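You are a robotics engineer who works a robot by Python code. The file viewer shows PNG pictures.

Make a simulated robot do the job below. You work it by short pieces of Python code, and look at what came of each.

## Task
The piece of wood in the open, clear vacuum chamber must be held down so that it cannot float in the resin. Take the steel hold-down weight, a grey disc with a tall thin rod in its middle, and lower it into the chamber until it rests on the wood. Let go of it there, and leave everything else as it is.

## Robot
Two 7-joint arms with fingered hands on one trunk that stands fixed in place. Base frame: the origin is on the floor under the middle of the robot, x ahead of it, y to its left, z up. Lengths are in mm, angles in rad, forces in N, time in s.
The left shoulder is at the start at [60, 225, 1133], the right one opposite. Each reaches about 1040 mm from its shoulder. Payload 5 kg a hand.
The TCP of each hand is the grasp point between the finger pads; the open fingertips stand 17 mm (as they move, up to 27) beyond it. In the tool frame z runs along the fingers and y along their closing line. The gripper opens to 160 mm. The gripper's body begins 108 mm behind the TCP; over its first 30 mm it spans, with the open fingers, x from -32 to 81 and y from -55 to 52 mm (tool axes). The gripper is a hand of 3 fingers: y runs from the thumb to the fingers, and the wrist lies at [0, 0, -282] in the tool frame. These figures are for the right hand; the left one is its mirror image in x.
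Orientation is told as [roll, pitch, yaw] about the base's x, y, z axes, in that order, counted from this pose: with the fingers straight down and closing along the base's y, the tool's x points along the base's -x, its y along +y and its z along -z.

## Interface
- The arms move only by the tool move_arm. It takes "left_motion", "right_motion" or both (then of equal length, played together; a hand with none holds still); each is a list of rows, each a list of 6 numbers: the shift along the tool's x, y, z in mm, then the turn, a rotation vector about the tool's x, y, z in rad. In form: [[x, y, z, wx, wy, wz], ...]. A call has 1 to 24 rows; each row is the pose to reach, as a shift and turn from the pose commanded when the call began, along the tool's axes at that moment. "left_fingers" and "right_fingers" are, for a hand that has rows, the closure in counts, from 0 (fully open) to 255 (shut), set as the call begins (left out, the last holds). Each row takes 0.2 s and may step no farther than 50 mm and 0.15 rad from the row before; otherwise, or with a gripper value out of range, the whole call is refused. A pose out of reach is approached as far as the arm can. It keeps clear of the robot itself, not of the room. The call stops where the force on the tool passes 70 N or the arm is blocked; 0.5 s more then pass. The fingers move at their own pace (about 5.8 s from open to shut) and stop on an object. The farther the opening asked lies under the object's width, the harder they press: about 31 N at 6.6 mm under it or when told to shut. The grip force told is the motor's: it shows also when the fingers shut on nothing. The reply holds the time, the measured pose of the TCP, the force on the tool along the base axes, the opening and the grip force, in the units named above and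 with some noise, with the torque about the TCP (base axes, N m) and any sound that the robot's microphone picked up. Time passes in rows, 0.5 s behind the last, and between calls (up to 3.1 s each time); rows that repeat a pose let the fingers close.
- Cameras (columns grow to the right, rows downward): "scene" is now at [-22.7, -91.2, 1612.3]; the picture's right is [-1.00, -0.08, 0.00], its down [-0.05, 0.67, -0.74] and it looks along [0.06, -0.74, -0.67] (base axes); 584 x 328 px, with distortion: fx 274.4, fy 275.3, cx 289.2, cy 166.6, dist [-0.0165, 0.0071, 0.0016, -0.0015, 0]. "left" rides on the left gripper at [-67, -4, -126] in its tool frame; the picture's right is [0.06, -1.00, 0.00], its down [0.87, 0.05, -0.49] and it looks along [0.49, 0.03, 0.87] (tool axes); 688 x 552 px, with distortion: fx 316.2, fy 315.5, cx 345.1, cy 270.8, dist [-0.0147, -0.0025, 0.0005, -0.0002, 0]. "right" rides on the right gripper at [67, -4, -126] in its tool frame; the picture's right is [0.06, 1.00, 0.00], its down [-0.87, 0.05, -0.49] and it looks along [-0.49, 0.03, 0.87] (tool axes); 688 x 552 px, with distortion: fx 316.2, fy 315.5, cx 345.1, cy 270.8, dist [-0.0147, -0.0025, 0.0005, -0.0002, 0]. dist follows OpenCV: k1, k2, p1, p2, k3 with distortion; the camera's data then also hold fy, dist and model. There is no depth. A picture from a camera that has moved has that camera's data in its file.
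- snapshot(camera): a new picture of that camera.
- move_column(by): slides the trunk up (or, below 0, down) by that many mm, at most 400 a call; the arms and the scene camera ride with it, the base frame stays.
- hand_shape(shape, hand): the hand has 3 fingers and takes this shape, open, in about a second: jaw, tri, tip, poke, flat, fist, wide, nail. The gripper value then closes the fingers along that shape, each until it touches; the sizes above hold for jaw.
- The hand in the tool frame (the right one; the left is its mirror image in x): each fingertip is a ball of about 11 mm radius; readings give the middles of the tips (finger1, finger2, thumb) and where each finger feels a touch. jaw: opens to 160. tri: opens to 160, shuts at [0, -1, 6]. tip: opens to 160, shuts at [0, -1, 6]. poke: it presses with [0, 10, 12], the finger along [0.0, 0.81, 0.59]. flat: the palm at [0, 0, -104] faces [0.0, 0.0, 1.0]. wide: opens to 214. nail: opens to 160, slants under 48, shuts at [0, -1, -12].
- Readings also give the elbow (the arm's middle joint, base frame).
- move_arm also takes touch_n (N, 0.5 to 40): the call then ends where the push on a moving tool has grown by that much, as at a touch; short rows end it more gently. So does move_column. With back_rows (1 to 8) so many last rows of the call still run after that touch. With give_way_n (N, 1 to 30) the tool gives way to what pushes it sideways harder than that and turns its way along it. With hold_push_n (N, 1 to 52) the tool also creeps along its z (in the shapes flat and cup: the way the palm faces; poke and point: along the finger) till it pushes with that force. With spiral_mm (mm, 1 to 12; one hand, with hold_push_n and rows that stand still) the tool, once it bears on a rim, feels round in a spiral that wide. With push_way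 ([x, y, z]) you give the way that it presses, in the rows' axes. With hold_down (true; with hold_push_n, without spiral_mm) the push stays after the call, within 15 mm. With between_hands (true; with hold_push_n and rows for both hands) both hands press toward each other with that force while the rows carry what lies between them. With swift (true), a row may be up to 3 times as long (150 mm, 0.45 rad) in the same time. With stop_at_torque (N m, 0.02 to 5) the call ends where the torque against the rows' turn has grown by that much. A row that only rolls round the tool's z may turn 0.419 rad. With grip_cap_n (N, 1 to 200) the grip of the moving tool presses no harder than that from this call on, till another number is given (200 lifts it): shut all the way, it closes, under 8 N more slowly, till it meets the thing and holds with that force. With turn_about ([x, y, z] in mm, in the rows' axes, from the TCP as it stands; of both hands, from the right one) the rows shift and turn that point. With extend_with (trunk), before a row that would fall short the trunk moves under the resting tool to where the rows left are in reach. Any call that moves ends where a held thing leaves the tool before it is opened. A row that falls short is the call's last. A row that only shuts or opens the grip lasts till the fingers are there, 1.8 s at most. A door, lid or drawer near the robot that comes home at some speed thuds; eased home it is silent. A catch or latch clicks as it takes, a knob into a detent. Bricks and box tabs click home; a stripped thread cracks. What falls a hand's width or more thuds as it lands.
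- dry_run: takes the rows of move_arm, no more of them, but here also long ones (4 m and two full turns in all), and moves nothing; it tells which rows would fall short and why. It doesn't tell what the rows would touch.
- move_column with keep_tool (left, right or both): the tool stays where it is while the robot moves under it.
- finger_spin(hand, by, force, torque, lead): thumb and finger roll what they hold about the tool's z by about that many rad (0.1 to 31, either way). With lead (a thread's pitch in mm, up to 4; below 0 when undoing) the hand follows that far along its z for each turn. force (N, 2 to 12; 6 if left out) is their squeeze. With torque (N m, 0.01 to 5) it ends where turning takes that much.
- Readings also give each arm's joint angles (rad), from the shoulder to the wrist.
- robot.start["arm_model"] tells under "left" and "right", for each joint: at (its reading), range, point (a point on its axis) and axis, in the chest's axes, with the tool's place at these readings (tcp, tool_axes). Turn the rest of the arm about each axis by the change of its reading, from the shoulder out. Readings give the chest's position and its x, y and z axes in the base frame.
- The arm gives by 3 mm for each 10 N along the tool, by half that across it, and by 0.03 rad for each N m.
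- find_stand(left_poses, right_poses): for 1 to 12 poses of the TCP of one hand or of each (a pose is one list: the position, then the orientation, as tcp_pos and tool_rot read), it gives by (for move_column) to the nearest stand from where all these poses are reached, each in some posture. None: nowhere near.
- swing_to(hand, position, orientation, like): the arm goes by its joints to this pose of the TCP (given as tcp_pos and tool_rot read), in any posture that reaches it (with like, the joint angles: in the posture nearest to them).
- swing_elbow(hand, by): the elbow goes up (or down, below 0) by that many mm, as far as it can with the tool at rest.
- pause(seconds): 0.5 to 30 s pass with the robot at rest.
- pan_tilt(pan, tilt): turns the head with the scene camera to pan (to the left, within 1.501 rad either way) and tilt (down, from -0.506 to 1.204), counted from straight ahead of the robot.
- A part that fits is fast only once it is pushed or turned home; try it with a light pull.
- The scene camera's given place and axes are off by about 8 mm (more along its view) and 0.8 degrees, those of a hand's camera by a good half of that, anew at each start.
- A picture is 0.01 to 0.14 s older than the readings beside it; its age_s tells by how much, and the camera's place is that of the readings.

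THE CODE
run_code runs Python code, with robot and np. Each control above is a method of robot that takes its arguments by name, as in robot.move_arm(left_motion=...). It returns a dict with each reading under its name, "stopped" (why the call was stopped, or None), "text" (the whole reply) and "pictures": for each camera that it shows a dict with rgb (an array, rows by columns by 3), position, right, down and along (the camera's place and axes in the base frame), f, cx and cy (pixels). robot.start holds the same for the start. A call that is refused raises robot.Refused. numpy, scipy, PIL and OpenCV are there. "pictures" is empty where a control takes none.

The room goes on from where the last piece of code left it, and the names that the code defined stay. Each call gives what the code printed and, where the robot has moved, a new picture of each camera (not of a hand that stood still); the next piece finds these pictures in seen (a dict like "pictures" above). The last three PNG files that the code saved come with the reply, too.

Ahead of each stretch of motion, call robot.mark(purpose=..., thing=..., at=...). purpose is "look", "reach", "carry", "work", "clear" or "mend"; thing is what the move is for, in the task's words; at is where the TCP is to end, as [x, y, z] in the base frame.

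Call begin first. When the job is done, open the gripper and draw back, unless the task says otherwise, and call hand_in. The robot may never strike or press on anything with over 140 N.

Request:
begin()

```text
The code runs in /workdir/runs/start0.
time_s: 0.0
left_tcp_pos: [447.7, -51.5, 1352.7]
left_tool_rot: [0.0, -0.002, 0.001]
left_force: [0.1, 0.0, -1.1]
left_torque: [0.01, -0.01, 0.01]
left_width: 159.9
left_grasp_force: 0.1
left_shape: jaw
left_fingertips: [[-15.5, 91.1, 5.9], [15.2, 91.6, 5.4], [0.0, -92.1, 5.1]]
left_joint angles: [-0.913, 0.501, -0.131, 1.063, -1.035, 2.309, 1.489]
left_elbow: [203.2, 171.4, 1506.5]
right_tcp_pos: [353.6, -398.3, 1351.6]
right_tool_rot: [-0.001, -0.001, -0.002]
right_force: [0.2, 0.0, -0.7]
right_torque: [-0.04, 0.0, -0.01]
right_width: 160.0
right_grasp_force: 0.0
right_shape: jaw
right_fingertips: [[14.6, 89.9, 6.4], [-15.3, 89.6, 6.3], [0.6, -92.3, 4.8]]
right_joint angles: [0.112, -0.195, 0.106, 1.504, -1.169, 2.285, -2.492]
right_elbow: [20.5, -353.5, 1512.3]
trunk travel left (down, up): [-521.0, 69.0]
chest position: [-0.1, -1.3, 1133.9]
chest axes: [[1.0, -0.0004, 0.0], [0.0004, 1.0, 0.0001], [0.0, -0.0001, 1.0]]
head pan, tilt: [-1.491, 0.735]
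at 0 s; pictures: scene, right, left
```

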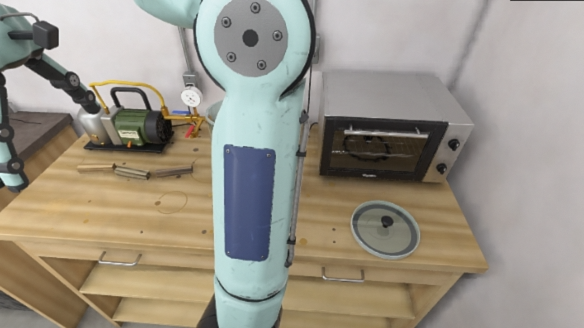

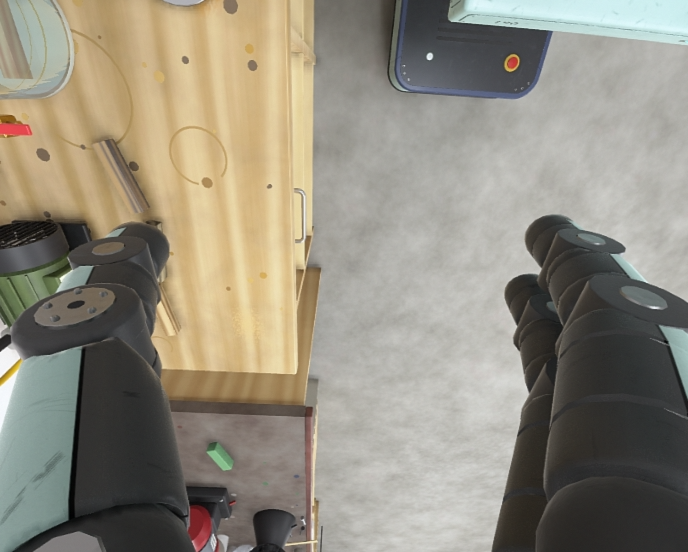

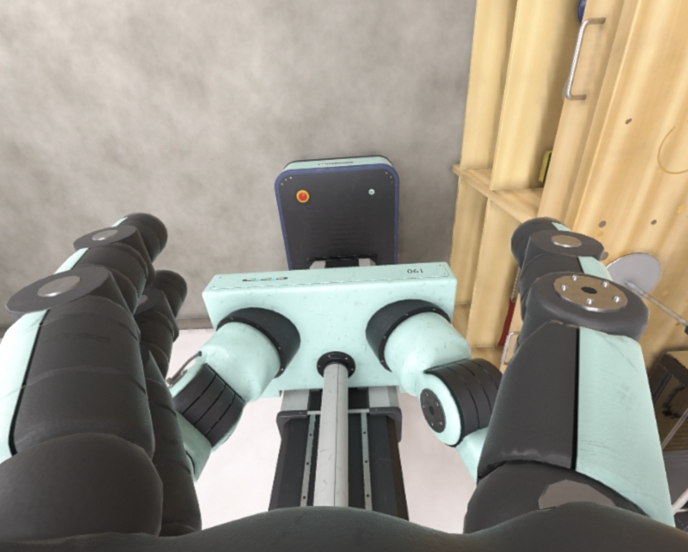

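```python
import numpy as np, cv2, json
from PIL import Image
s=robot.start
print([k for k in s])
print(json.dumps(s['arm_model'],default=lambda o:np.asarray(o).tolist()))
for c,p in s['pictures'].items():
    print(c,{k:(v if k!='rgb' else v.shape) for k,v in p.items()})
    Image.fromarray(p['rgb']).resize((p['rgb'].shape[1]*2,p['rgb'].shape[0]*2),Image.LANCZOS).save(f's_{c}.png')
```

```text
['stopped', 'text', 'time_s', 'left_tcp_pos', 'left_tool_rot', 'left_force', 'left_torque', 'left_width', 'left_grasp_force', 'left_shape', 'left_fingertips', 'left_joint angles', 'left_elbow', 'right_tcp_pos', 'right_tool_rot', 'right_force', 'right_torque', 'right_width', 'right_grasp_force', 'right_shape', 'right_fingertips', 'right_joint angles', 'right_elbow', 'trunk travel left (down, up)', 'chest position', 'chest axes', 'head pan, tilt', 'pictures', 'arm_model']
{"left": {"at": [-0.91298, 0.50161, -0.1302, 1.0636, -1.03411, 2.30872, 1.48929], "range": [[-2.25147, 2.25147], [-1.46608, 2.05949], [-2.56563, 2.56563], [0.03491, 2.56563], [-2.86234, 2.86234], [-2.86234, 2.86234], [-3.00197, 3.00197]], "point": [[60.0, 166.4, -160.4], [60.0, 224.9, 0.1], [95.4, 218.1, 115.0], [202.7, 173.5, 374.0], [279.6, 109.7, 439.7], [447.1, -51.3, 500.9], [447.1, -51.3, 430.9]], "axis": [[0.0, 0.343, 0.9394], [0.7913, 0.5743, -0.2097], [-0.294, 0.0567, -0.9541], [0.7151, 0.6754, -0.1802], [-0.6972, 0.6702, -0.2544], [-0.0702, 0.8631, 0.5001], [-0.0001, 0.0001, 1.0]], "slides": [false, false, false, false, false, false, false], "tcp": [447.1, -51.3, 219.1], "tool_axes": [[-1.0, 0.0004, -0.0001], [0.0004, 1.0, -0.0001], [0.0001, -0.0001, -1.0]]}, "right": {"at": [0.111, -0.1946, 0.10577, 1.50465, -1.16972, 2.28376, -2.49285], "range": [[-2.25147, 2.25147], [-1.46608, 2.05949], [-2.56563, 2.56563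], [0.03491, 2.56563], [-2.86234, 2.86234], [-2.86234, 2.86234], [-3.00197, 3.00197]], "point": [[60.0, -166.2, -160.3], [60.0, -224.7, 0.1], [36.8, -262.8, 112.1], [20.9, -354.4, 380.2], [120.2, -376.6, 443.1], [352.4, -398.2, 500.9], [352.4, -398.2, 430.9]], "axis": [[0.0, 0.3428, -0.9394], [0.1108, 0.9336, 0.3407], [-0.1923, -0.3162, 0.929], [0.0073, 0.9462, 0.3236], [0.9665, -0.0897, 0.2406], [0.6905, 0.5228, -0.4999], [0.0003, 0.0002, -1.0]], "slides": [false, false, false, false, false, false, false], "tcp": [352.5, -398.1, 219.1], "tool_axes": [[-1.0, 0.0006, -0.0003], [0.0006, 1.0, 0.0002], [0.0003, 0.0002, -1.0]]}}
scene {'position': array([ -22.7,  -91.2, 1612.3]), 'right': array([-0.9969, -0.0791,  0.    ]), 'down': array([-0.053 ,  0.6679, -0.7423]), 'along': array([ 0.0587, -0.74  , -0.67  ]), 'f': 274.4, 'cx': 289.2, 'cy': 166.6, 'fy': 275.3, 'dist': array([-0.0165,  0.0071,  0.0016, -0.0015,  0.    ]), 'model': 'radial', 'age_s': 0.023, 'rgb': (328, 584, 3)}
right {'position': array([ 287.2, -403.3, 1479.6]), 'right': array([-0.0607,  0.9981,  0.0013]), 'down': array([0.8688, 0.0521, 0.4924]), 'along': array([ 0.4915,  0.031 , -0.8703]), 'f': 316.2, 'cx': 345.1, 'cy': 270.8, 'fy': 315.5, 'dist': array([-0.0147, -0.0025,  0.0005, -0.0002,  0.    ]), 'model': 'radial', 'age_s': 0.025, 'rgb': (552, 688, 3)}
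left {'position': array([ 513.3,  -55.8, 1479.3]), 'right': array([-0.0629, -0.998 , -0.0017]), 'down': array([-0.8696,  0.054 ,  0.4908]), 'along': array([-0.4897,  0.0324, -0.8713]), 'f': 316.2, 'cx': 345.1, 'cy': 270.8, 'fy': 315.5, 'dist': array([-0.0147, -0.0025,  0.0005, -0.0002,  0.    ]), 'model': 'radial', 'age_s': 0.021, 'rgb': (552, 688, 3)}
at 0 s; pictures: s_scene.png, s_right.png, s_left.png
```

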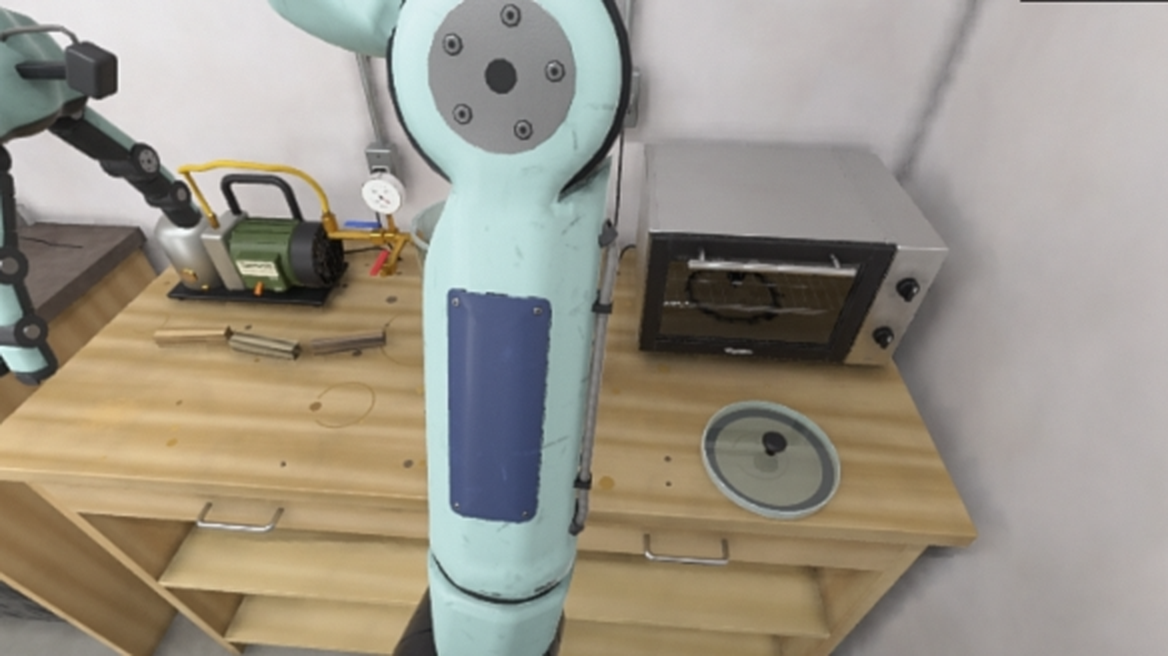

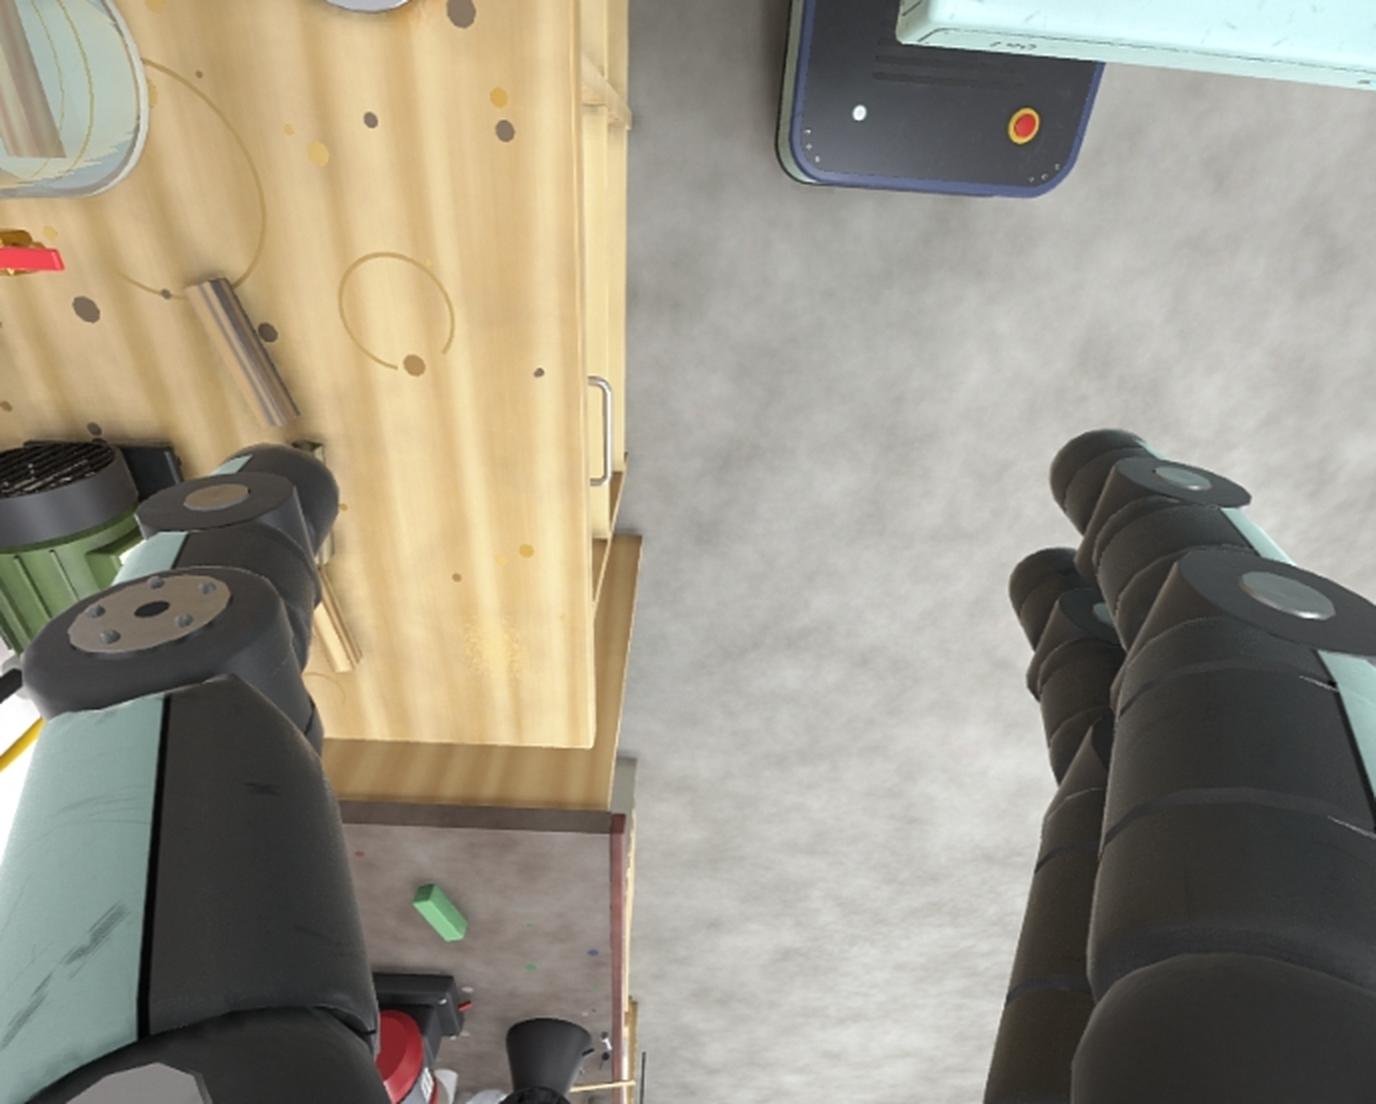

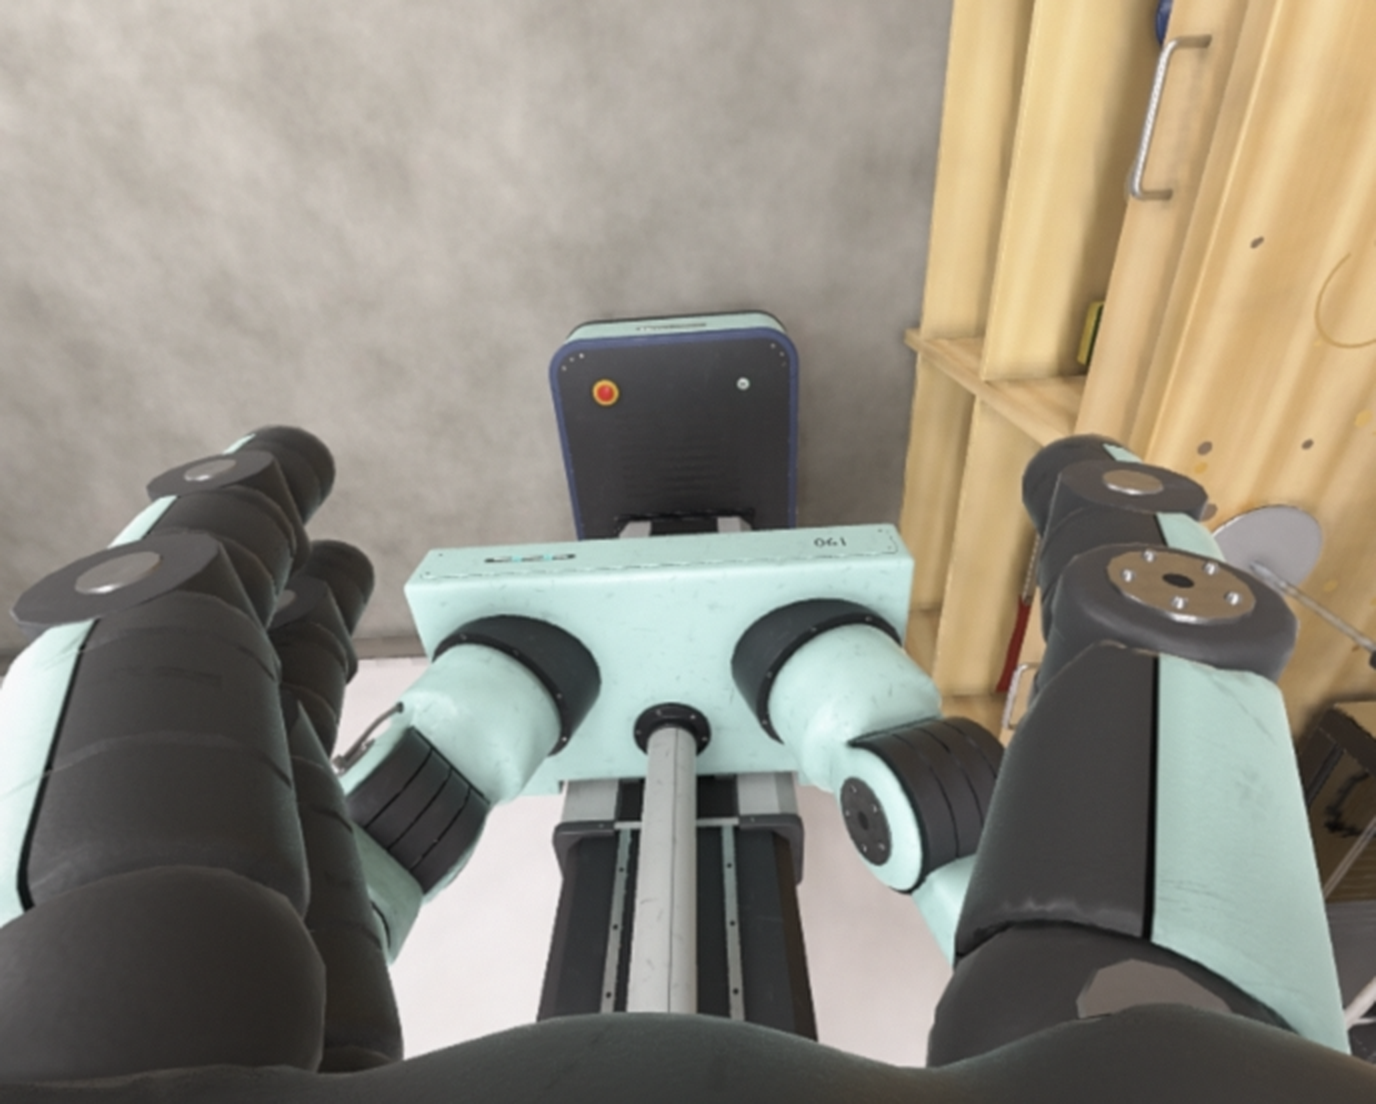

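```python
from scipy.spatial.transform import Rotation as Rot
def K(p): return np.array([[p['f'],0,p['cx']],[0,p['fy'],p['cy']],[0,0,1.]])
def ray(p,u,v):
    n=cv2.undistortPoints(np.array([[[u,v]]],float),K(p),np.array(p['dist'],float))[0,0]
    d=n[0]*np.array(p['right'])+n[1]*np.array(p['down'])+np.array(p['along'])
    return np.array(p['position'],float),d/np.linalg.norm(d)
def proj(p,X):
    X=np.atleast_2d(X).astype(float)-p['position']
    c=X@np.array([p['right'],p['down'],p['along']]).T
    return cv2.projectPoints(c,np.zeros(3),np.zeros(3),K(p),np.array(p['dist'],float))[0][:,0]
def tri(rs):
    A=np.zeros((3,3));b=np.zeros(3)
    for o,d in rs:
        M=np.eye(3)-np.outer(d,d);A+=M;b+=M@o
    X=np.linalg.solve(A,b)
    return X.round(1),[round(float(np.linalg.norm(np.cross(X-o,d))),1) for o,d in rs]
def onz(p,u,v,z):
    o,d=ray(p,u,v);return (o+d*(z-o[2])/d[2]).round(1)
def crop(p,u0,v0,u1,v1,k,name):
    Image.fromarray(p['rgb'][v0:v1,u0:u1]).resize(((u1-u0)*k,(v1-v0)*k),Image.BICUBIC).save(name)
P0=s['pictures'];S,R,L=P0['scene'],P0['right'],P0['left']
h=lambda u,v:((u-.5)/2,(v-.5)/2)
print(tri([ray(S,*h(315.5,406.5)),ray(R,*h(414,365))]))
print(tri([ray(S,*h(283,464)),ray(R,*h(539,372)),ray(L,*h(1257,242))]))
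print(tri([ray(S,*h(408,463)),ray(R,*h(505,130)),ray(L,*h(1205,447))]))
print(tri([ray(R,*h(371,120)),ray(L,*h(1307,444))]))
print(tri([ray(S,*h(392,299)),ray(R,*h(87,309))]))
crop(L,588,230,688,360,8,'a.png');crop(R,0,0,230,150,5,'b.png');crop(S,160,60,260,160,8,'c.png')
```

```text
(array([ 431.9, -621.6,  951.8]), [3.0, 3.0])
(array([ 447.9, -526.8,  915.1]), [10.5, 8.2, 8.8])
(array([ 264.6, -543.6,  914.1]), [9.7, 7.4, 9.6])
(array([ 255.2, -656.8,  887.7]), [0.7, 0.7])
(array([ 394.8, -872.7,  965.3]), [2.2, 2.2])
at 0 s; pictures: a.png, b.png, c.png
```

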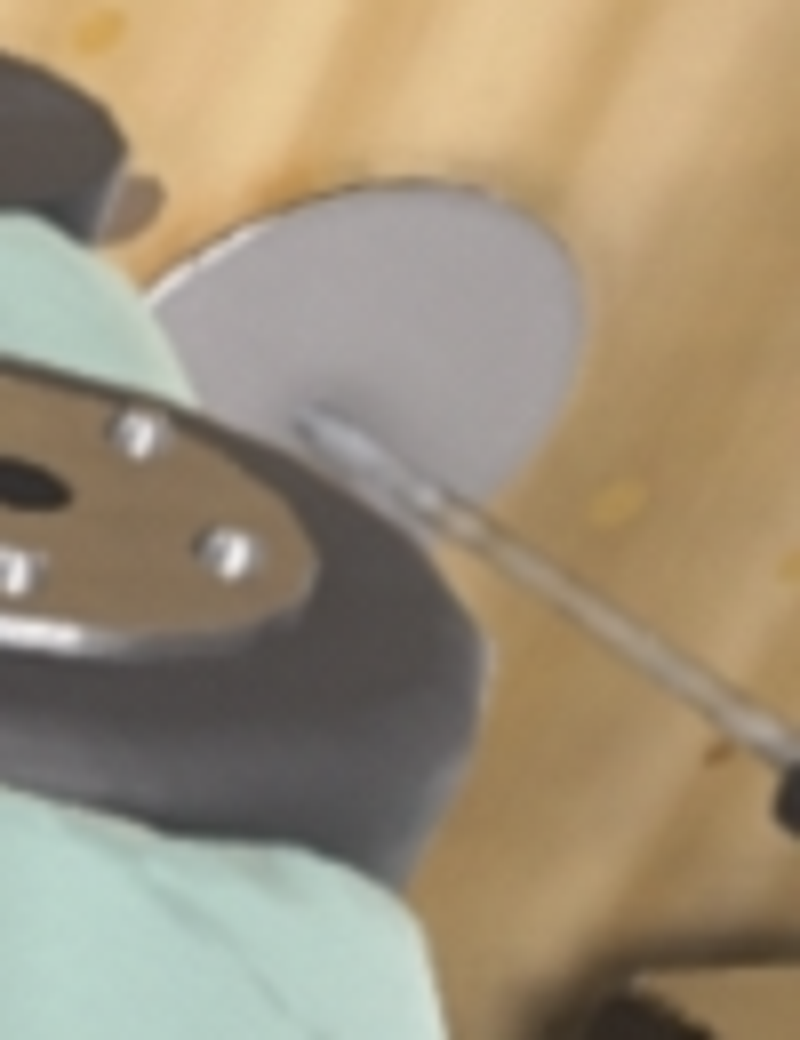

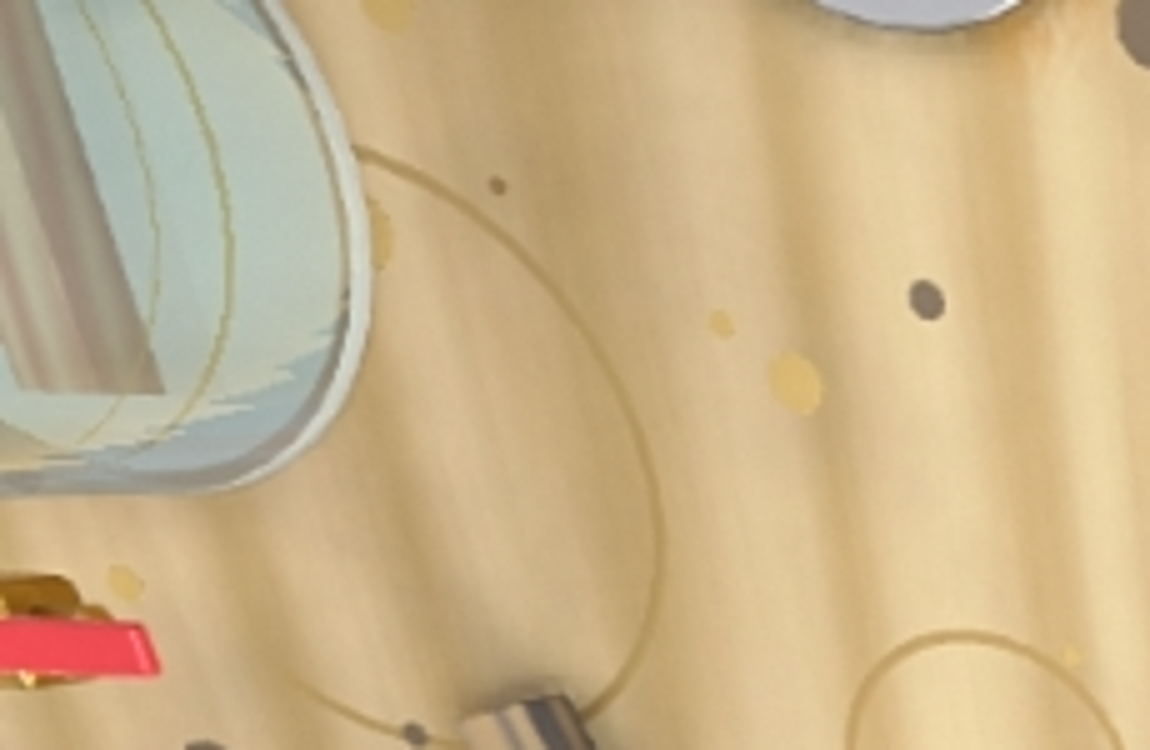

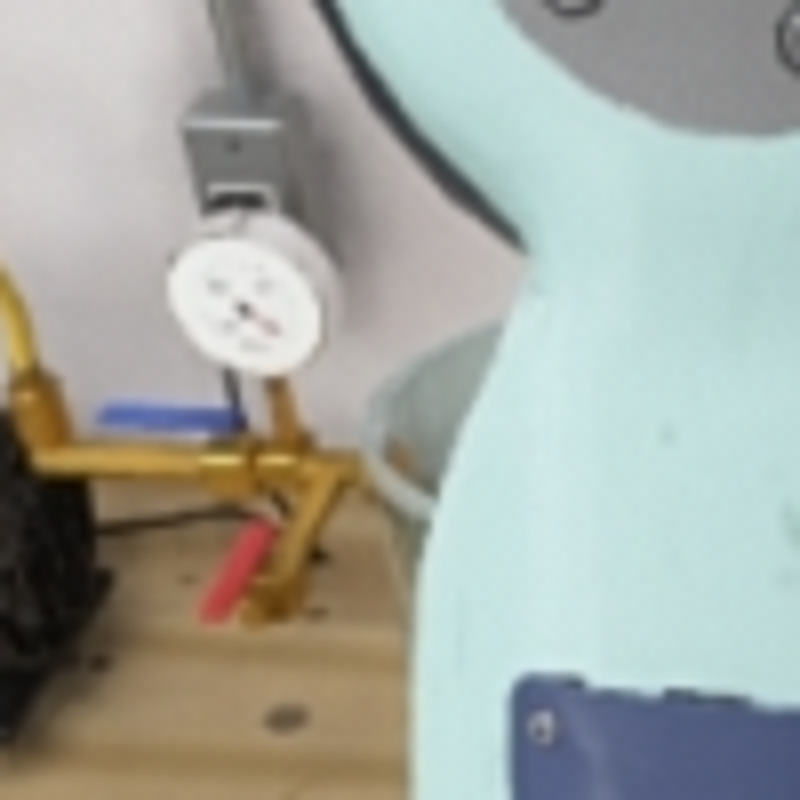

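```python
from scipy.optimize import least_squares
def adj(p,e):
    q=dict(p);M=np.array([p['right'],p['down'],p['along']]).T
    M2=M@Rot.from_rotvec(e[3:]).as_matrix()
    q['position']=np.array(p['position'])+M@e[:3];q['right'],q['down'],q['along']=M2.T
    return q
obs=[[('scene',S,h(315.5,406.5)),('right',R,h(414,365))],
[('scene',S,h(283,464)),('right',R,h(539,372)),('left',L,h(1257,242))],
[('scene',S,h(408,463)),('right',R,h(505,130)),('left',L,h(1205,447))],
[('right',R,h(371,120)),('left',L,h(1307,444))],
[('scene',S,h(392,299)),('right',R,h(87,309))],
[('right',R,h(499,97)),('left',L,h(1201,468))],
[('right',R,h(318,153)),('left',L,h(1364,418))],
[('scene',S,h(179,402)),('right',R,h(457,577))],
[('scene',S,h(172,442)),('right',R,h(526,551))]]
cn=['scene','right','left']
sig=np.array([5,5,8,.009,.009,.009]+[3,3,4.5,.005,.005,.005]*2)
def res(x):
    r=list(x[:18]/sig)
    for i,ob in enumerate(obs):
        X=[x[19+2*i],x[20+2*i],x[18]]
        for c,p,uv in ob:
            j=cn.index(c);r+=list((proj(adj(p,x[6*j:6*j+6]),X)[0]-uv)/.6)
    return np.array(r)
x0=np.r_[np.zeros(18),910,np.concatenate([onz(o[0][1],*o[0][2],910)[:2] for o in obs])]
f=least_squares(res,x0,x_scale='jac');print(f.cost,f.x[:19].round(3),np.sqrt(np.linalg.inv(f.jac.T@f.jac)[18,18]))
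S2,R2,L2=[adj(p,f.x[6*j:6*j+6]) for j,p in enumerate([S,R,L])];zt=f.x[18]
c=onz(L2,588+315/8,230+425/8,zt+10);print('rod base',c)
for uv in [(150,300),(410,182),(585,320),(490,505)]:
    q=onz(L2,588+uv[0]/8,230+uv[1]/8,zt+10);print(q,np.linalg.norm(q-c))
print(onz(R2,184,5,zt+10))
for z in range(1000,1200,20): print(onz(L2,687,230+760/8,z))
print('chamber base',[onz(R2,u/5,v/5,zt) for u,v in [(280,0),(370,250),(330,420),(230,490)]])
for z in range(1000,1200,40): print(onz(S2,160+360/8,60+430/8,z))
```

```text
3.231335003312284 [ 2.84700e+00  3.60900e+00  3.32200e+00 -9.00000e-03  9.00000e-03
 -5.00000e-03 -4.00000e-03  1.42500e+00  1.76500e+00 -3.00000e-03
 -0.00000e+00 -0.00000e+00  5.68000e-01  1.07600e+00 -1.88900e+00
 -2.00000e-03  2.00000e-03  1.00000e-03  9.01443e+02] 7.277117893029
rod base [ 123.  -640.7  911.4]
[ 165.2 -581.7  911.4] 72.53854147968512
[ 196.2 -637.9  911.4] 73.25353233803813
[ 151.7 -702.   911.4] 67.68589217850345
[  93.2 -700.4  911.4] 66.72428343564277
[ 193.2 -636.2  911.4]
[  75.  -710.9 1000. ]
[  93.2 -683.8 1020. ]
[ 111.4 -656.6 1040. ]
[ 129.6 -629.4 1060. ]
[ 147.8 -602.2 1080. ]
[ 166.1 -575.  1100. ]
[ 184.3 -547.8 1120. ]
[ 202.5 -520.6 1140. ]
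[ 220.7 -493.4 1160. ]
[ 238.9 -466.2 1180. ]
chamber base [array([ 192.7, -825.7,  901.4]), array([ 253.9, -819.2,  901.4]), array([ 300.8, -847.8,  901.4]), array([ 322.5, -888.2,  901.4])]
[  388.7 -1040.7  1000. ]
[ 361.4 -978.2 1040. ]
[ 334.1 -915.7 1080. ]
[ 306.9 -853.2 1120. ]
[ 279.6 -790.7 1160. ]
at 0 s; pictures: none, as the robot has not moved
```

```python
R0=np.diag([-1.,1,-1])
def Rm(rpy): return Rot.from_euler('xyz',rpy).as_matrix()@R0
cmd=[np.array(s['right_tcp_pos'],float),Rm(s['right_tool_rot'])]
def torows(poses):
    return [list(map(float,np.r_[cmd[1].T@(np.array(p)-cmd[0]),Rot.from_matrix(cmd[1].T@M).as_rotvec()])) for p,M in poses]
def ease(n):
    t=np.arange(1,n+1)/n;return .35*t+.65*(3*t*t-2*t**3)
def line(p1,M1,n,p0=None,M0=None):
    p0=cmd[0] if p0 is None else np.array(p0,float);M0=cmd[1] if M0 is None else M0
    w=Rot.from_matrix(M0.T@M1).as_rotvec()
    return [(p0+(np.array(p1)-p0)*t,M0@Rot.from_rotvec(w*t).as_matrix()) for t in ease(n)]
def show(r):
    for k in ['stopped','time_s','right_tcp_pos','right_tool_rot','right_force','right_torque','right_width','right_grasp_force','right_fingertips','right_joint angles','right_elbow','chest position']: print(k,r.get(k))
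    for k in r:
        if k not in s: print(k,r[k])
def go(poses,**kw):
    r=robot.move_arm(right_motion=torows(poses),**kw)
    if r['stopped'] is None: cmd[0],cmd[1]=np.array(poses[-1][0],float),poses[-1][1]
    else: cmd[0],cmd[1]=np.array(r['right_tcp_pos'],float),Rm(r['right_tool_rot'])
    show(r);return r
for th in (15,20,25,30):
    M=Rm([0,-np.radians(th),np.radians(-78)])
    ps=line([112,-565,1220],M,14)+[(np.array(p,float),M) for p in [[125,-638,1065],[135,-670,1290],[233,-910,1300],[233,-910,1090]]]
    d=robot.dry_run(right_motion=torows(ps));print(th,d['text'])
```

```text
15 right hand would fall short: row 17 (row 17: the arm is stretched; short by 15.0 mm and 0.0 rad; another posture of the arm reaches the last pose; with extend_with the robot looks for a place from which the rows are in reach)
right fingertips at the last pose, as now bent (base frame): [[318.0, -879.0, 1079.0], [324.0, -907.0, 1087.0], [143.0, -930.0, 1085.0]]
20 every row is in reach
right fingertips at the last pose, as now bent (base frame): [[318.0, -880.0, 1078.0], [324.0, -907.0, 1088.0], [143.0, -931.0, 1085.0]]
25 every row is in reach
right fingertips at the last pose, as now bent (base frame): [[318.0, -881.0, 1077.0], [324.0, -907.0, 1090.0], [143.0, -931.0, 1085.0]]
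30 every row is in reach
right fingertips at the last pose, as now bent (base frame): [[319.0, -882.0, 1076.0], [324.0, -907.0, 1091.0], [143.0, -932.0, 1086.0]]
at 0 s; pictures: scene
```

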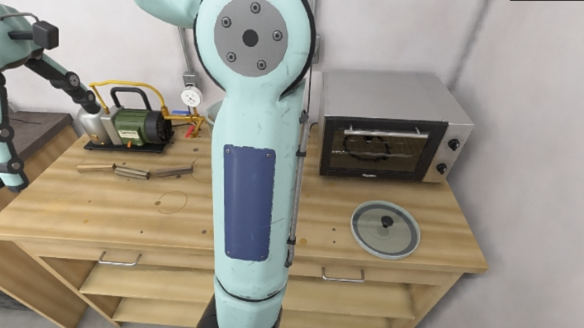

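```python
MG=Rm([0,-np.radians(22),np.radians(-78)])
robot.mark(purpose='reach',thing='steel hold-down weight',at=[112,-576,1220])
r1=go(line([112,-576,1220],MG,14),right_fingers=80)
P1={c:robot.snapshot(camera=c)['pictures'][c] for c in ['scene','right','left']}
crop(P1['right'],0,0,688,552,2,'a.png')
```

```text
stopped None
time_s 3.3
right_tcp_pos [111.9, -575.8, 1220.5]
right_tool_rot [-0.003, -0.384, -1.361]
right_force [0.0, -0.6, -0.6]
right_torque [-0.01, -0.01, 0.0]
right_width 109.8
right_grasp_force 0.0
right_fingertips [[15.2, 64.3, 7.0], [-14.8, 65.9, 7.2], [-0.4, -67.5, 5.1]]
right_joint angles [0.401, -0.789, -0.264, 2.152, -1.169, 1.499, -1.25]
right_elbow [-183.2, -243.6, 1452.4]
chest position [-0.2, -1.4, 1133.9]
right joints allow a turn about the tool's z of [5.585, -1.745]
at 3 s; pictures: scene, right, a.png
```

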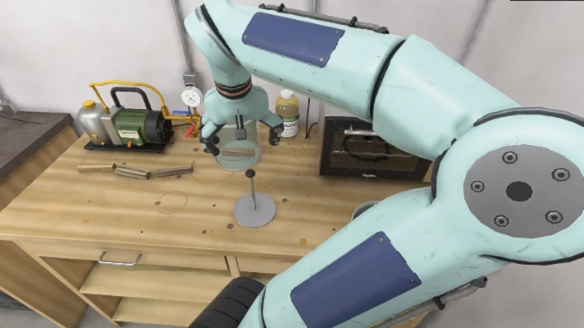

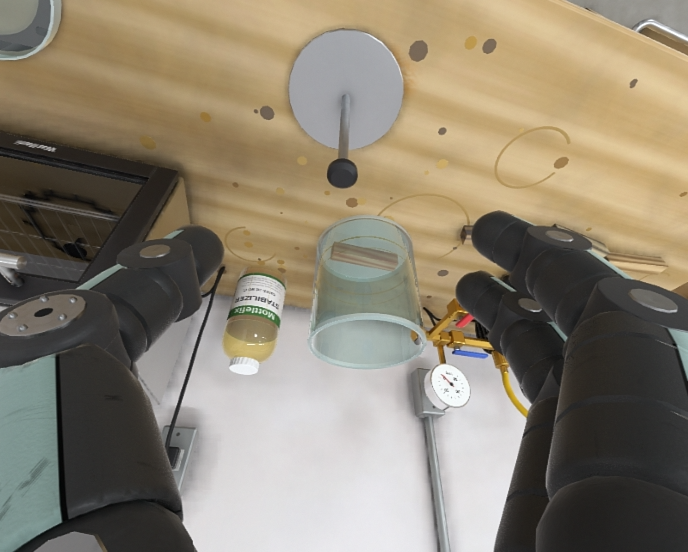

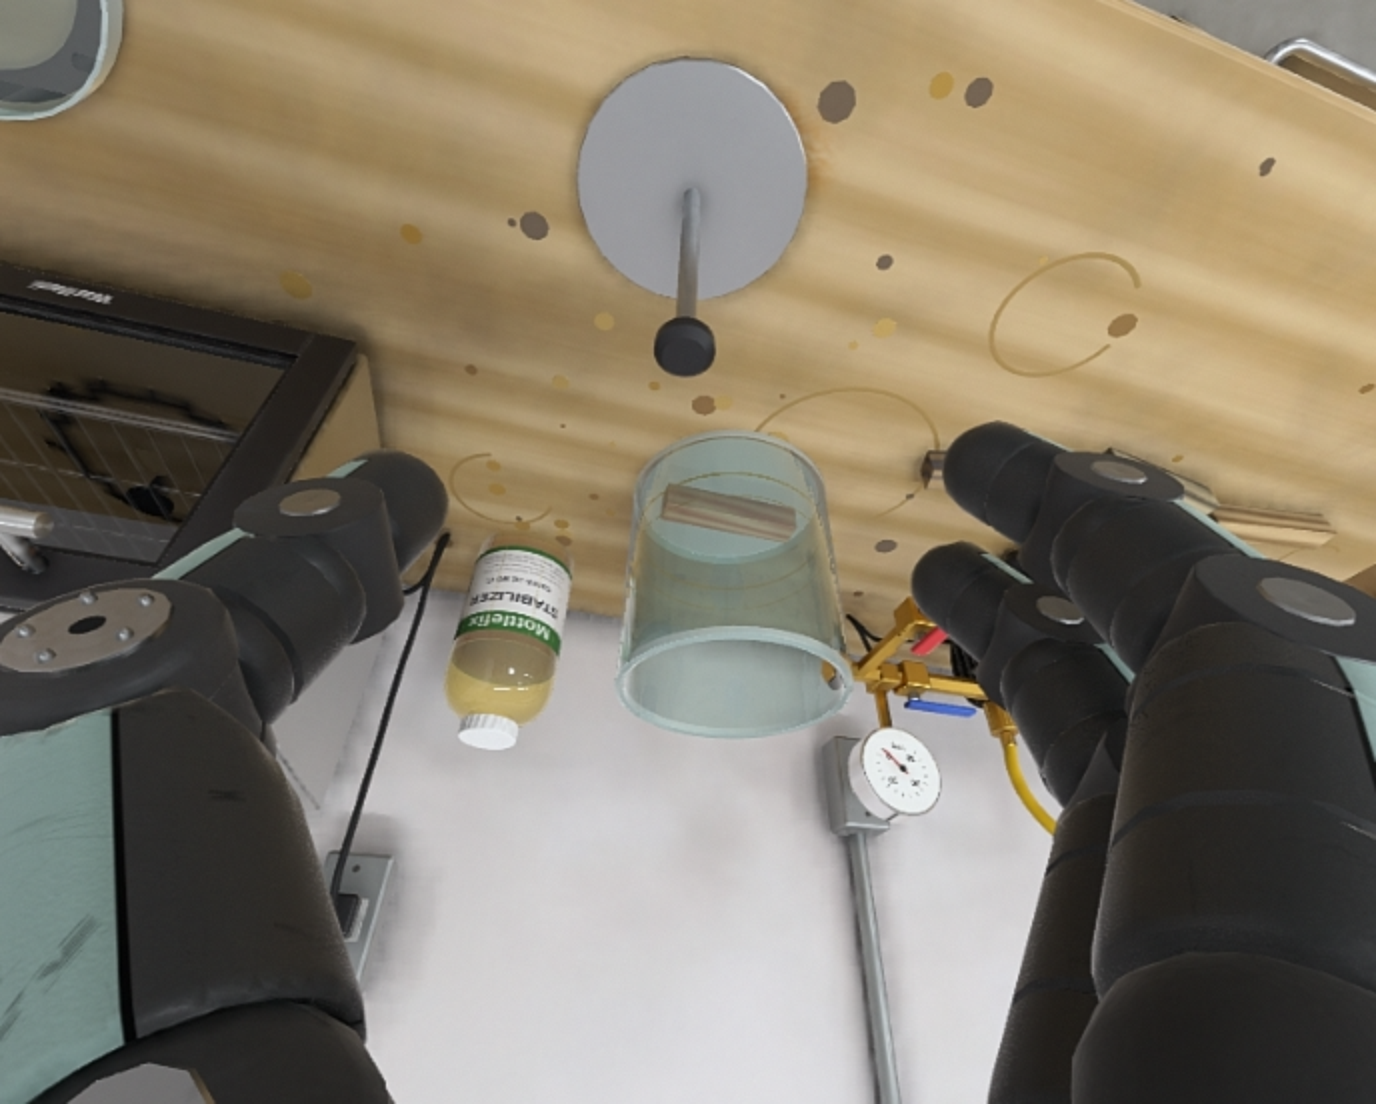

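```python
R1,S1=P1['right'],P1['scene']
crop(R1,280,20,420,200,6,'a.png');crop(R1,295,205,455,385,7,'b.png');crop(S1,195,110,305,240,8,'c.png')
```

```text
at 3 s; pictures: a.png, b.png, c.png
```

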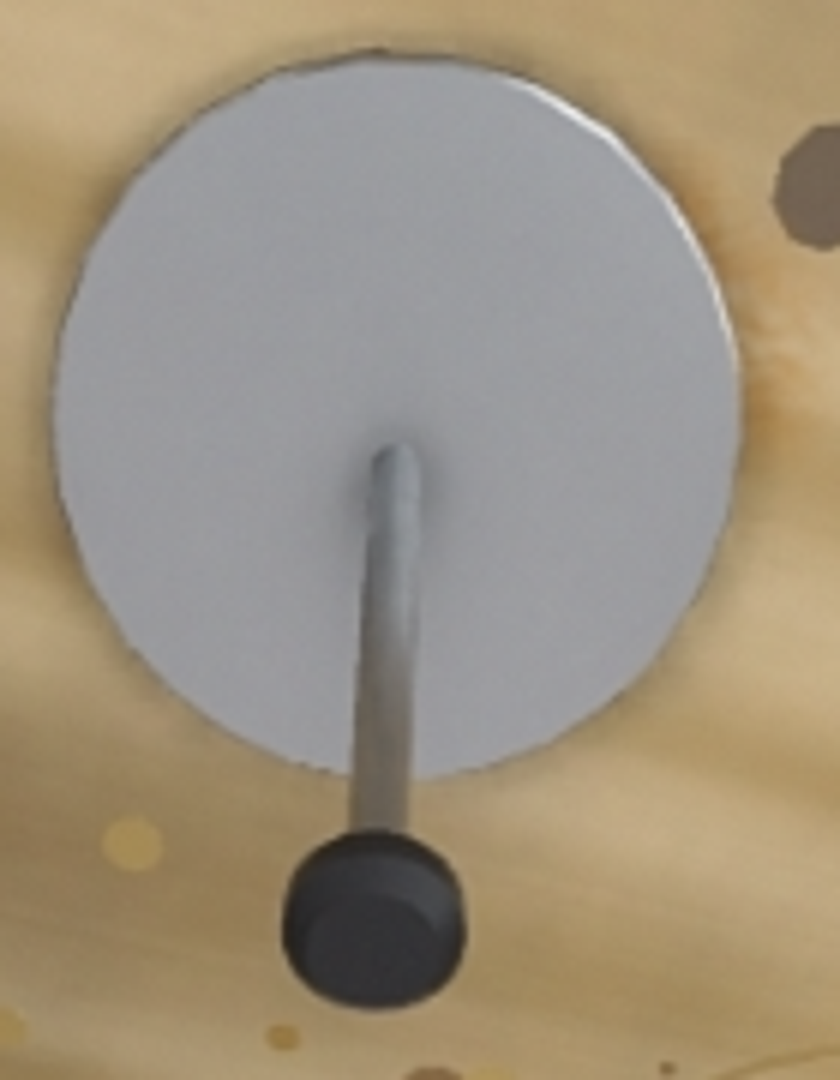

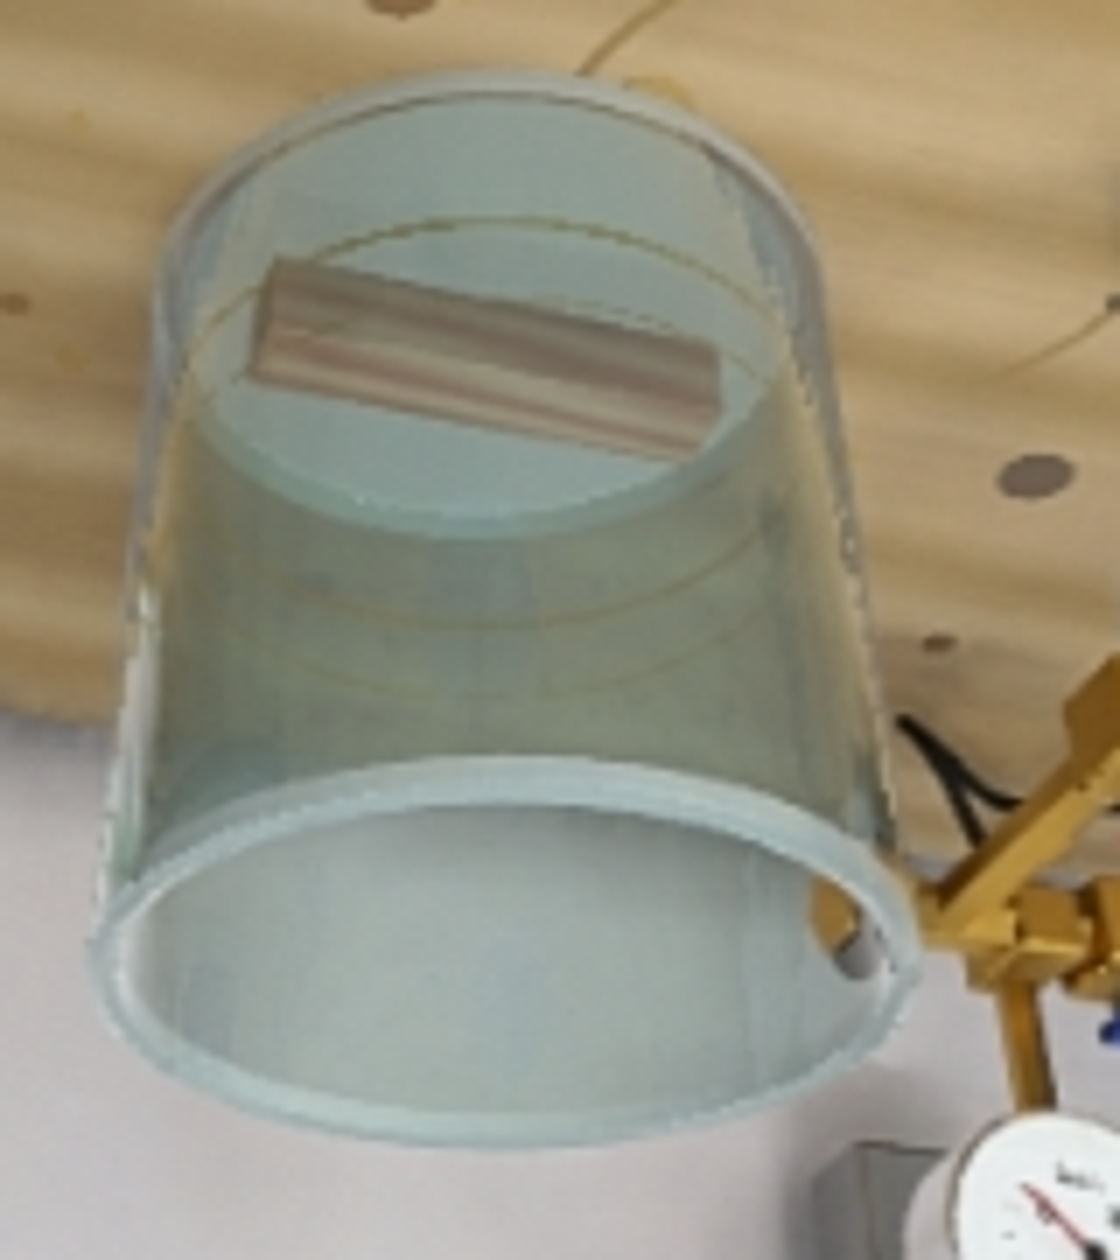

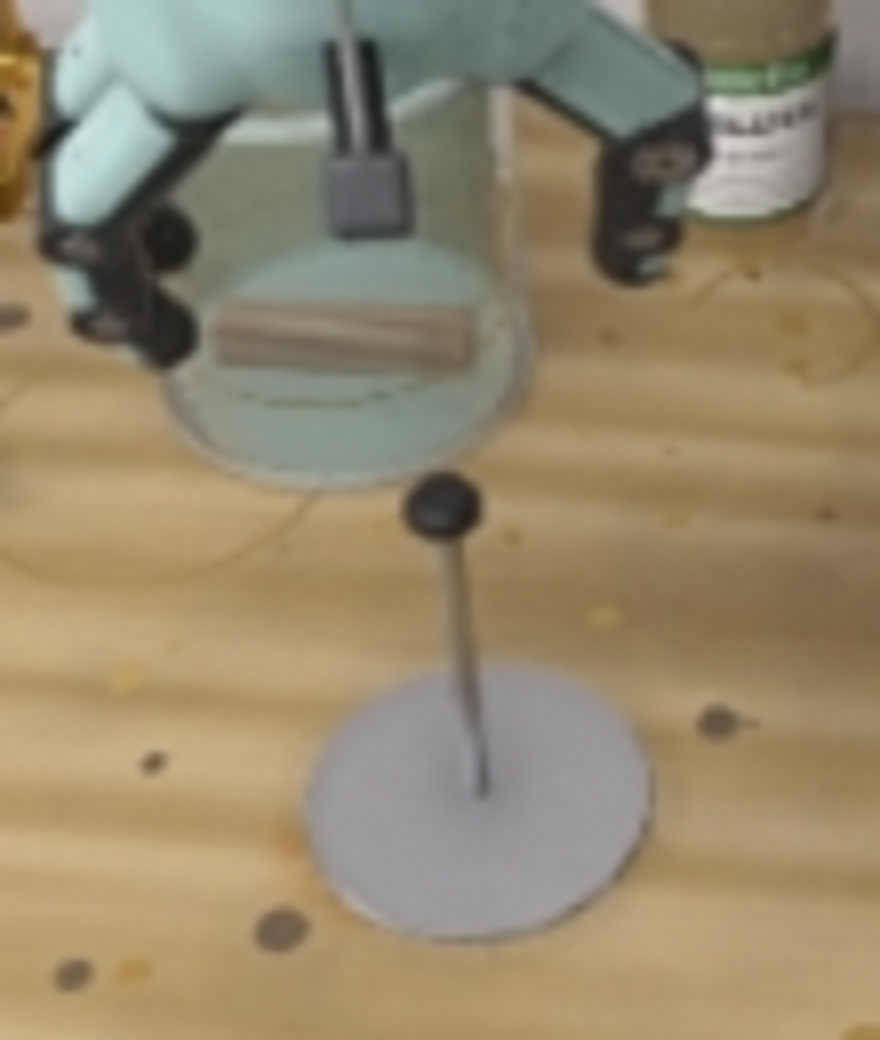

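```python
def cc(u0,v0,k): return lambda u,v:(u0+(u+.5)/k-.5,v0+(v+.5)/k-.5)
a=cc(280,20,6);b=cc(295,205,7);c_=cc(195,110,8);b0=cc(0,0,5);l0=cc(588,230,8);s0=cc(160,60,8)
sc,ri,le='scene','right','left'
obs=[[(sc,S,h(315.5,406.5)),(ri,R,h(414,365)),(ri,R1,h(1122.5,325))],
[(sc,S,h(283,464)),(ri,R,h(539,372)),(le,L,h(1257,242)),(ri,R1,h(1267,166))],
[(sc,S1,c_(73,974)),(ri,R,h(505,130)),(le,L,h(1205,447)),(ri,R1,h(979,92))],
[(ri,R,b0(927,299)),(le,L,h(1307,444)),(ri,R1,h(884,262)),(sc,S1,c_(153,763))],
[(sc,S,s0(286,717)),(ri,R,h(87,309)),(ri,R1,b(1036,476))],
[(ri,R,h(499,97)),(le,L,h(1201,468)),(ri,R1,h(941,85)),(sc,S1,c_(132,972))],
[(ri,R,b0(796,383)),(le,L,h(1364,418)),(ri,R1,h(884,328)),(sc,S1,c_(127,679))],
[(sc,S,h(179,402)),(ri,R,h(457,577)),(ri,R1,h(1367,388))],
[(sc,S,h(172,442)),(ri,R,h(526,551))],
[(ri,R,h(461,12)),(ri,R1,h(837,101)),(sc,S1,c_(281,930))],
[(ri,R1,h(534,225)),(sc,S1,c_(717,722))],
[(ri,R1,a(133,844)),(sc,S1,c_(603,615)),(le,L,l0(617,505))],
[(ri,R1,a(667,1069)),(ri,R,b0(498,186))],
[(ri,R1,h(471,370)),(sc,S1,c_(826,514))]]
# circles: (camera, picture, pixels, name)
circ=[(ri,R1,[a(*q) for q in [(53,415),(130,652),(300,767),(470,772),(630,690),(741,400),(680,232),(520,90),(380,60),(220,108),(95,255)]],'disc'),
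(sc,S1,[c_(*q) for q in [(306,810),(380,690),(500,662),(610,705),(652,790),(590,895),(470,936),(360,900)]],'disc'),
(le,L,[l0(*q) for q in [(410,190),(585,320),(490,505),(260,235)]],'disc'),
(ri,R1,[b(*q) for q in [(510,68),(350,98),(230,170),(670,103),(780,190)]],'base'),
(ri,R,[b0(*q) for q in [(283,0),(352,140),(371,260),(335,410),(230,489)]],'base'),
(sc,S1,[c_(*q) for q in [(330,492),(220,462),(450,463),(520,400)]],'base'),
(ri,R1,[b(*q) for q in [(88,960),(150,1050),(300,1122),(520,1149),(750,1113),(880,1035),(921,955)]],'rimo'),
(sc,S,[s0(*q) for q in [(360,430),(410,365),(490,325)]],'rimo'),
(ri,R1,[b(*q) for q in [(510,804),(330,822),(170,890),(112,960),(200,1048),(350,1098),(520,1113),(740,1080),(893,960),(830,882),(700,826)]],'rimi')]
names=['zt','wx','wy','wr','cx','cy','cr','cro','cri','cz','kz','dth']
def cdef(d): return dict(disc=(d['wx'],d['wy'],d['zt']+d['dth'],d['wr']),base=(d['cx'],d['cy'],d['zt'],d['cr']),rimo=(d['cx'],d['cy'],d['cz'],d['cro']),rimi=(d['cx'],d['cy'],d['cz'],d['cri']))
T=np.linspace(0,2*np.pi,241)
def cpts(x,y,z,r): return np.c_[x+r*np.cos(T),y+r*np.sin(T),np.full_like(T,z)]
def cres(p,C,uvs):
    q=proj(p,cpts(*C));out=[]
    m=(q[1:]+q[:-1])/2
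    for uv in uvs:
        i=np.argmin(((m-uv)**2).sum(1));t=q[i+1]-q[i];t/=np.linalg.norm(t);e=np.array(uv)-q[i]
        out.append(t[0]*e[1]-t[1]*e[0])
    return np.array(out)
knob=[(ri,R1,a(374,920)),(sc,S1,c_(443,507))]
def res(x):
    r=list(x[:18]/sig);d=dict(zip(names,x[18:]));n=18+len(names)
    A=lambda c,p:adj(p,x[6*cn.index(c):6*cn.index(c)+6])
    for i,ob in enumerate(obs):
        X=[x[n+2*i],x[n+1+2*i],d['zt']]
        for c,p,uv in ob: r+=list((proj(A(c,p),X)[0]-uv)/.6)
    for c,p,uvs,nm in circ: r+=list(cres(A(c,p),cdef(d)[nm],uvs)/.7)
    for c,p,uv in knob: r+=list((proj(A(c,p),[d['wx'],d['wy'],d['kz']])[0]-uv)/.6)
    r.append((d['dth']-6)/3)
    return np.array(r)
x0=np.r_[np.zeros(18),900,125,-638,70,233,-910,94,96,86,1105,1065,6,np.concatenate([onz(o[0][1],*o[0][2],900)[:2] for o in obs])]
f=least_squares(res,x0,x_scale='jac');sd=np.sqrt(np.diag(np.linalg.inv(f.jac.T@f.jac)))
np.set_printoptions(suppress=True)
print(f.cost,len(f.fun),f.x[:18].round(4));D=dict(zip(names,f.x[18:]))
for i,n in enumerate(names): print(n,round(D[n],1),round(sd[18+i],1))
eS,eR=f.x[:6],f.x[6:12]
Ra,Sa=adj(R1,eR),adj(S1,eS)
print('knob width',np.linalg.norm(onz(Ra,*a(281,925),D['kz'])-onz(Ra,*a(467,925),D['kz'])),'rod',np.linalg.norm(onz(Ra,*a(351,820),1045)-onz(Ra,*a(409,820),1045)))
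for z in range(1060,1085,4): print('knob top centre',onz(Ra,*a(372,946),z))
for z in (925,935,945):
    print('wood',[onz(Ra,*b(*q),z) for q in [(248,378),(270,325),(722,410),(690,465)]])
print(tri([ray(Ra,*b(718,343)),ray(adj(R,eR),*b0(165,393)),ray(Sa,*c_(218,363))]))
```

```text
41.7576288113705 167 [ 0.4084  5.404   3.5009 -0.0101  0.0094 -0.002   2.7999  0.3088  0.9442
 -0.0049  0.0005  0.0017  0.2548  1.8046 -1.261  -0.0032  0.0019  0.0021]
zt 906.9 4.7
wx 123.8 1.1
wy -636.7 2.7
wr 68.9 0.6
cx 232.3 1.7
cy -897.6 4.5
cr 88.8 1.0
cro 90.4 0.9
cri 81.1 0.8
cz 1103.7 3.7
kz 1067.9 3.9
dth 5.7 1.3
knob width 28.200177304407173 rod 9.148223871331526
knob top centre [ 126.1 -646.5 1060. ]
knob top centre [ 125.5 -643.7 1064. ]
knob top centre [ 124.9 -641.  1068. ]
knob top centre [ 124.3 -638.2 1072. ]
knob top centre [ 123.7 -635.5 1076. ]
knob top centre [ 123.1 -632.7 1080. ]
knob top centre [ 122.5 -630.  1084. ]
wood [array([ 171.3, -921.2,  925. ]), array([ 172. , -898.5,  925. ]), array([ 299.1, -896.9,  925. ]), array([ 299.8, -922.1,  925. ])]
wood [array([ 169.2, -909.6,  935. ]), array([ 169.9, -887.6,  935. ]), array([ 293.6, -885.9,  935. ]), array([ 294.4, -910.5,  935. ])]
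wood [array([ 167. , -898.1,  945. ]), array([ 167.7, -876.6,  945. ]), array([ 288.2, -875. ,  945. ]), array([ 289. , -898.9,  945. ])]
(array([ 293.5, -884.8,  913.2]), [0.9, 0.2, 0.7])
at 3 s; pictures: none, as the robot has not moved
```

```python
rg=[0,-np.radians(13),np.radians(-78)];MG=Rm(rg)
print(robot.find_stand(right_poses=[[232,-899,1295]+rg,[232,-899,1100]+rg,[124,-637,1290]+rg])['text'])
kn=np.array([D['wx'],D['wy'],D['kz']]);kt=np.array([0,1.9,5.])
pg=kn-MG@kt;pp=pg-MG[:,2]*35
print(pg,pp)
robot.mark(purpose='reach',thing='steel hold-down weight',at=pp.round().tolist())
r2=go(line(pp,MG,8),right_fingers=165)
P2={c:robot.snapshot(camera=c)['pictures'][c] for c in ['scene','right']}
R2,S2=P2['right'],P2['scene']
crop(R2,230,60,490,320,5,'a.png');crop(R2,260,270,460,490,6,'b.png')
```

```text
by: None
[ 121.68683958 -635.95409503 1072.78583388] [ 120.04989119 -628.25285834 1106.88878615]
stopped None
time_s 5.4
right_tcp_pos [119.5, -629.7, 1108.2]
right_tool_rot [-0.001, -0.227, -1.366]
right_force [0.0, -1.1, 0.3]
right_torque [0.02, -0.01, -0.01]
right_width 56.1
right_grasp_force 0.0
right_fingertips [[14.7, 39.6, 7.0], [-14.9, 39.0, 6.8], [-0.3, -40.6, 4.8]]
right_joint angles [0.232, -0.59, -0.667, 2.162, -1.115, 1.241, -1.203]
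right_elbow [-138.7, -325.8, 1471.3]
chest position [-0.2, -1.3, 1133.8]
right joints allow a turn about the tool's z of [5.411, -1.92]
at 5 s; pictures: scene, right, a.png, b.png
```

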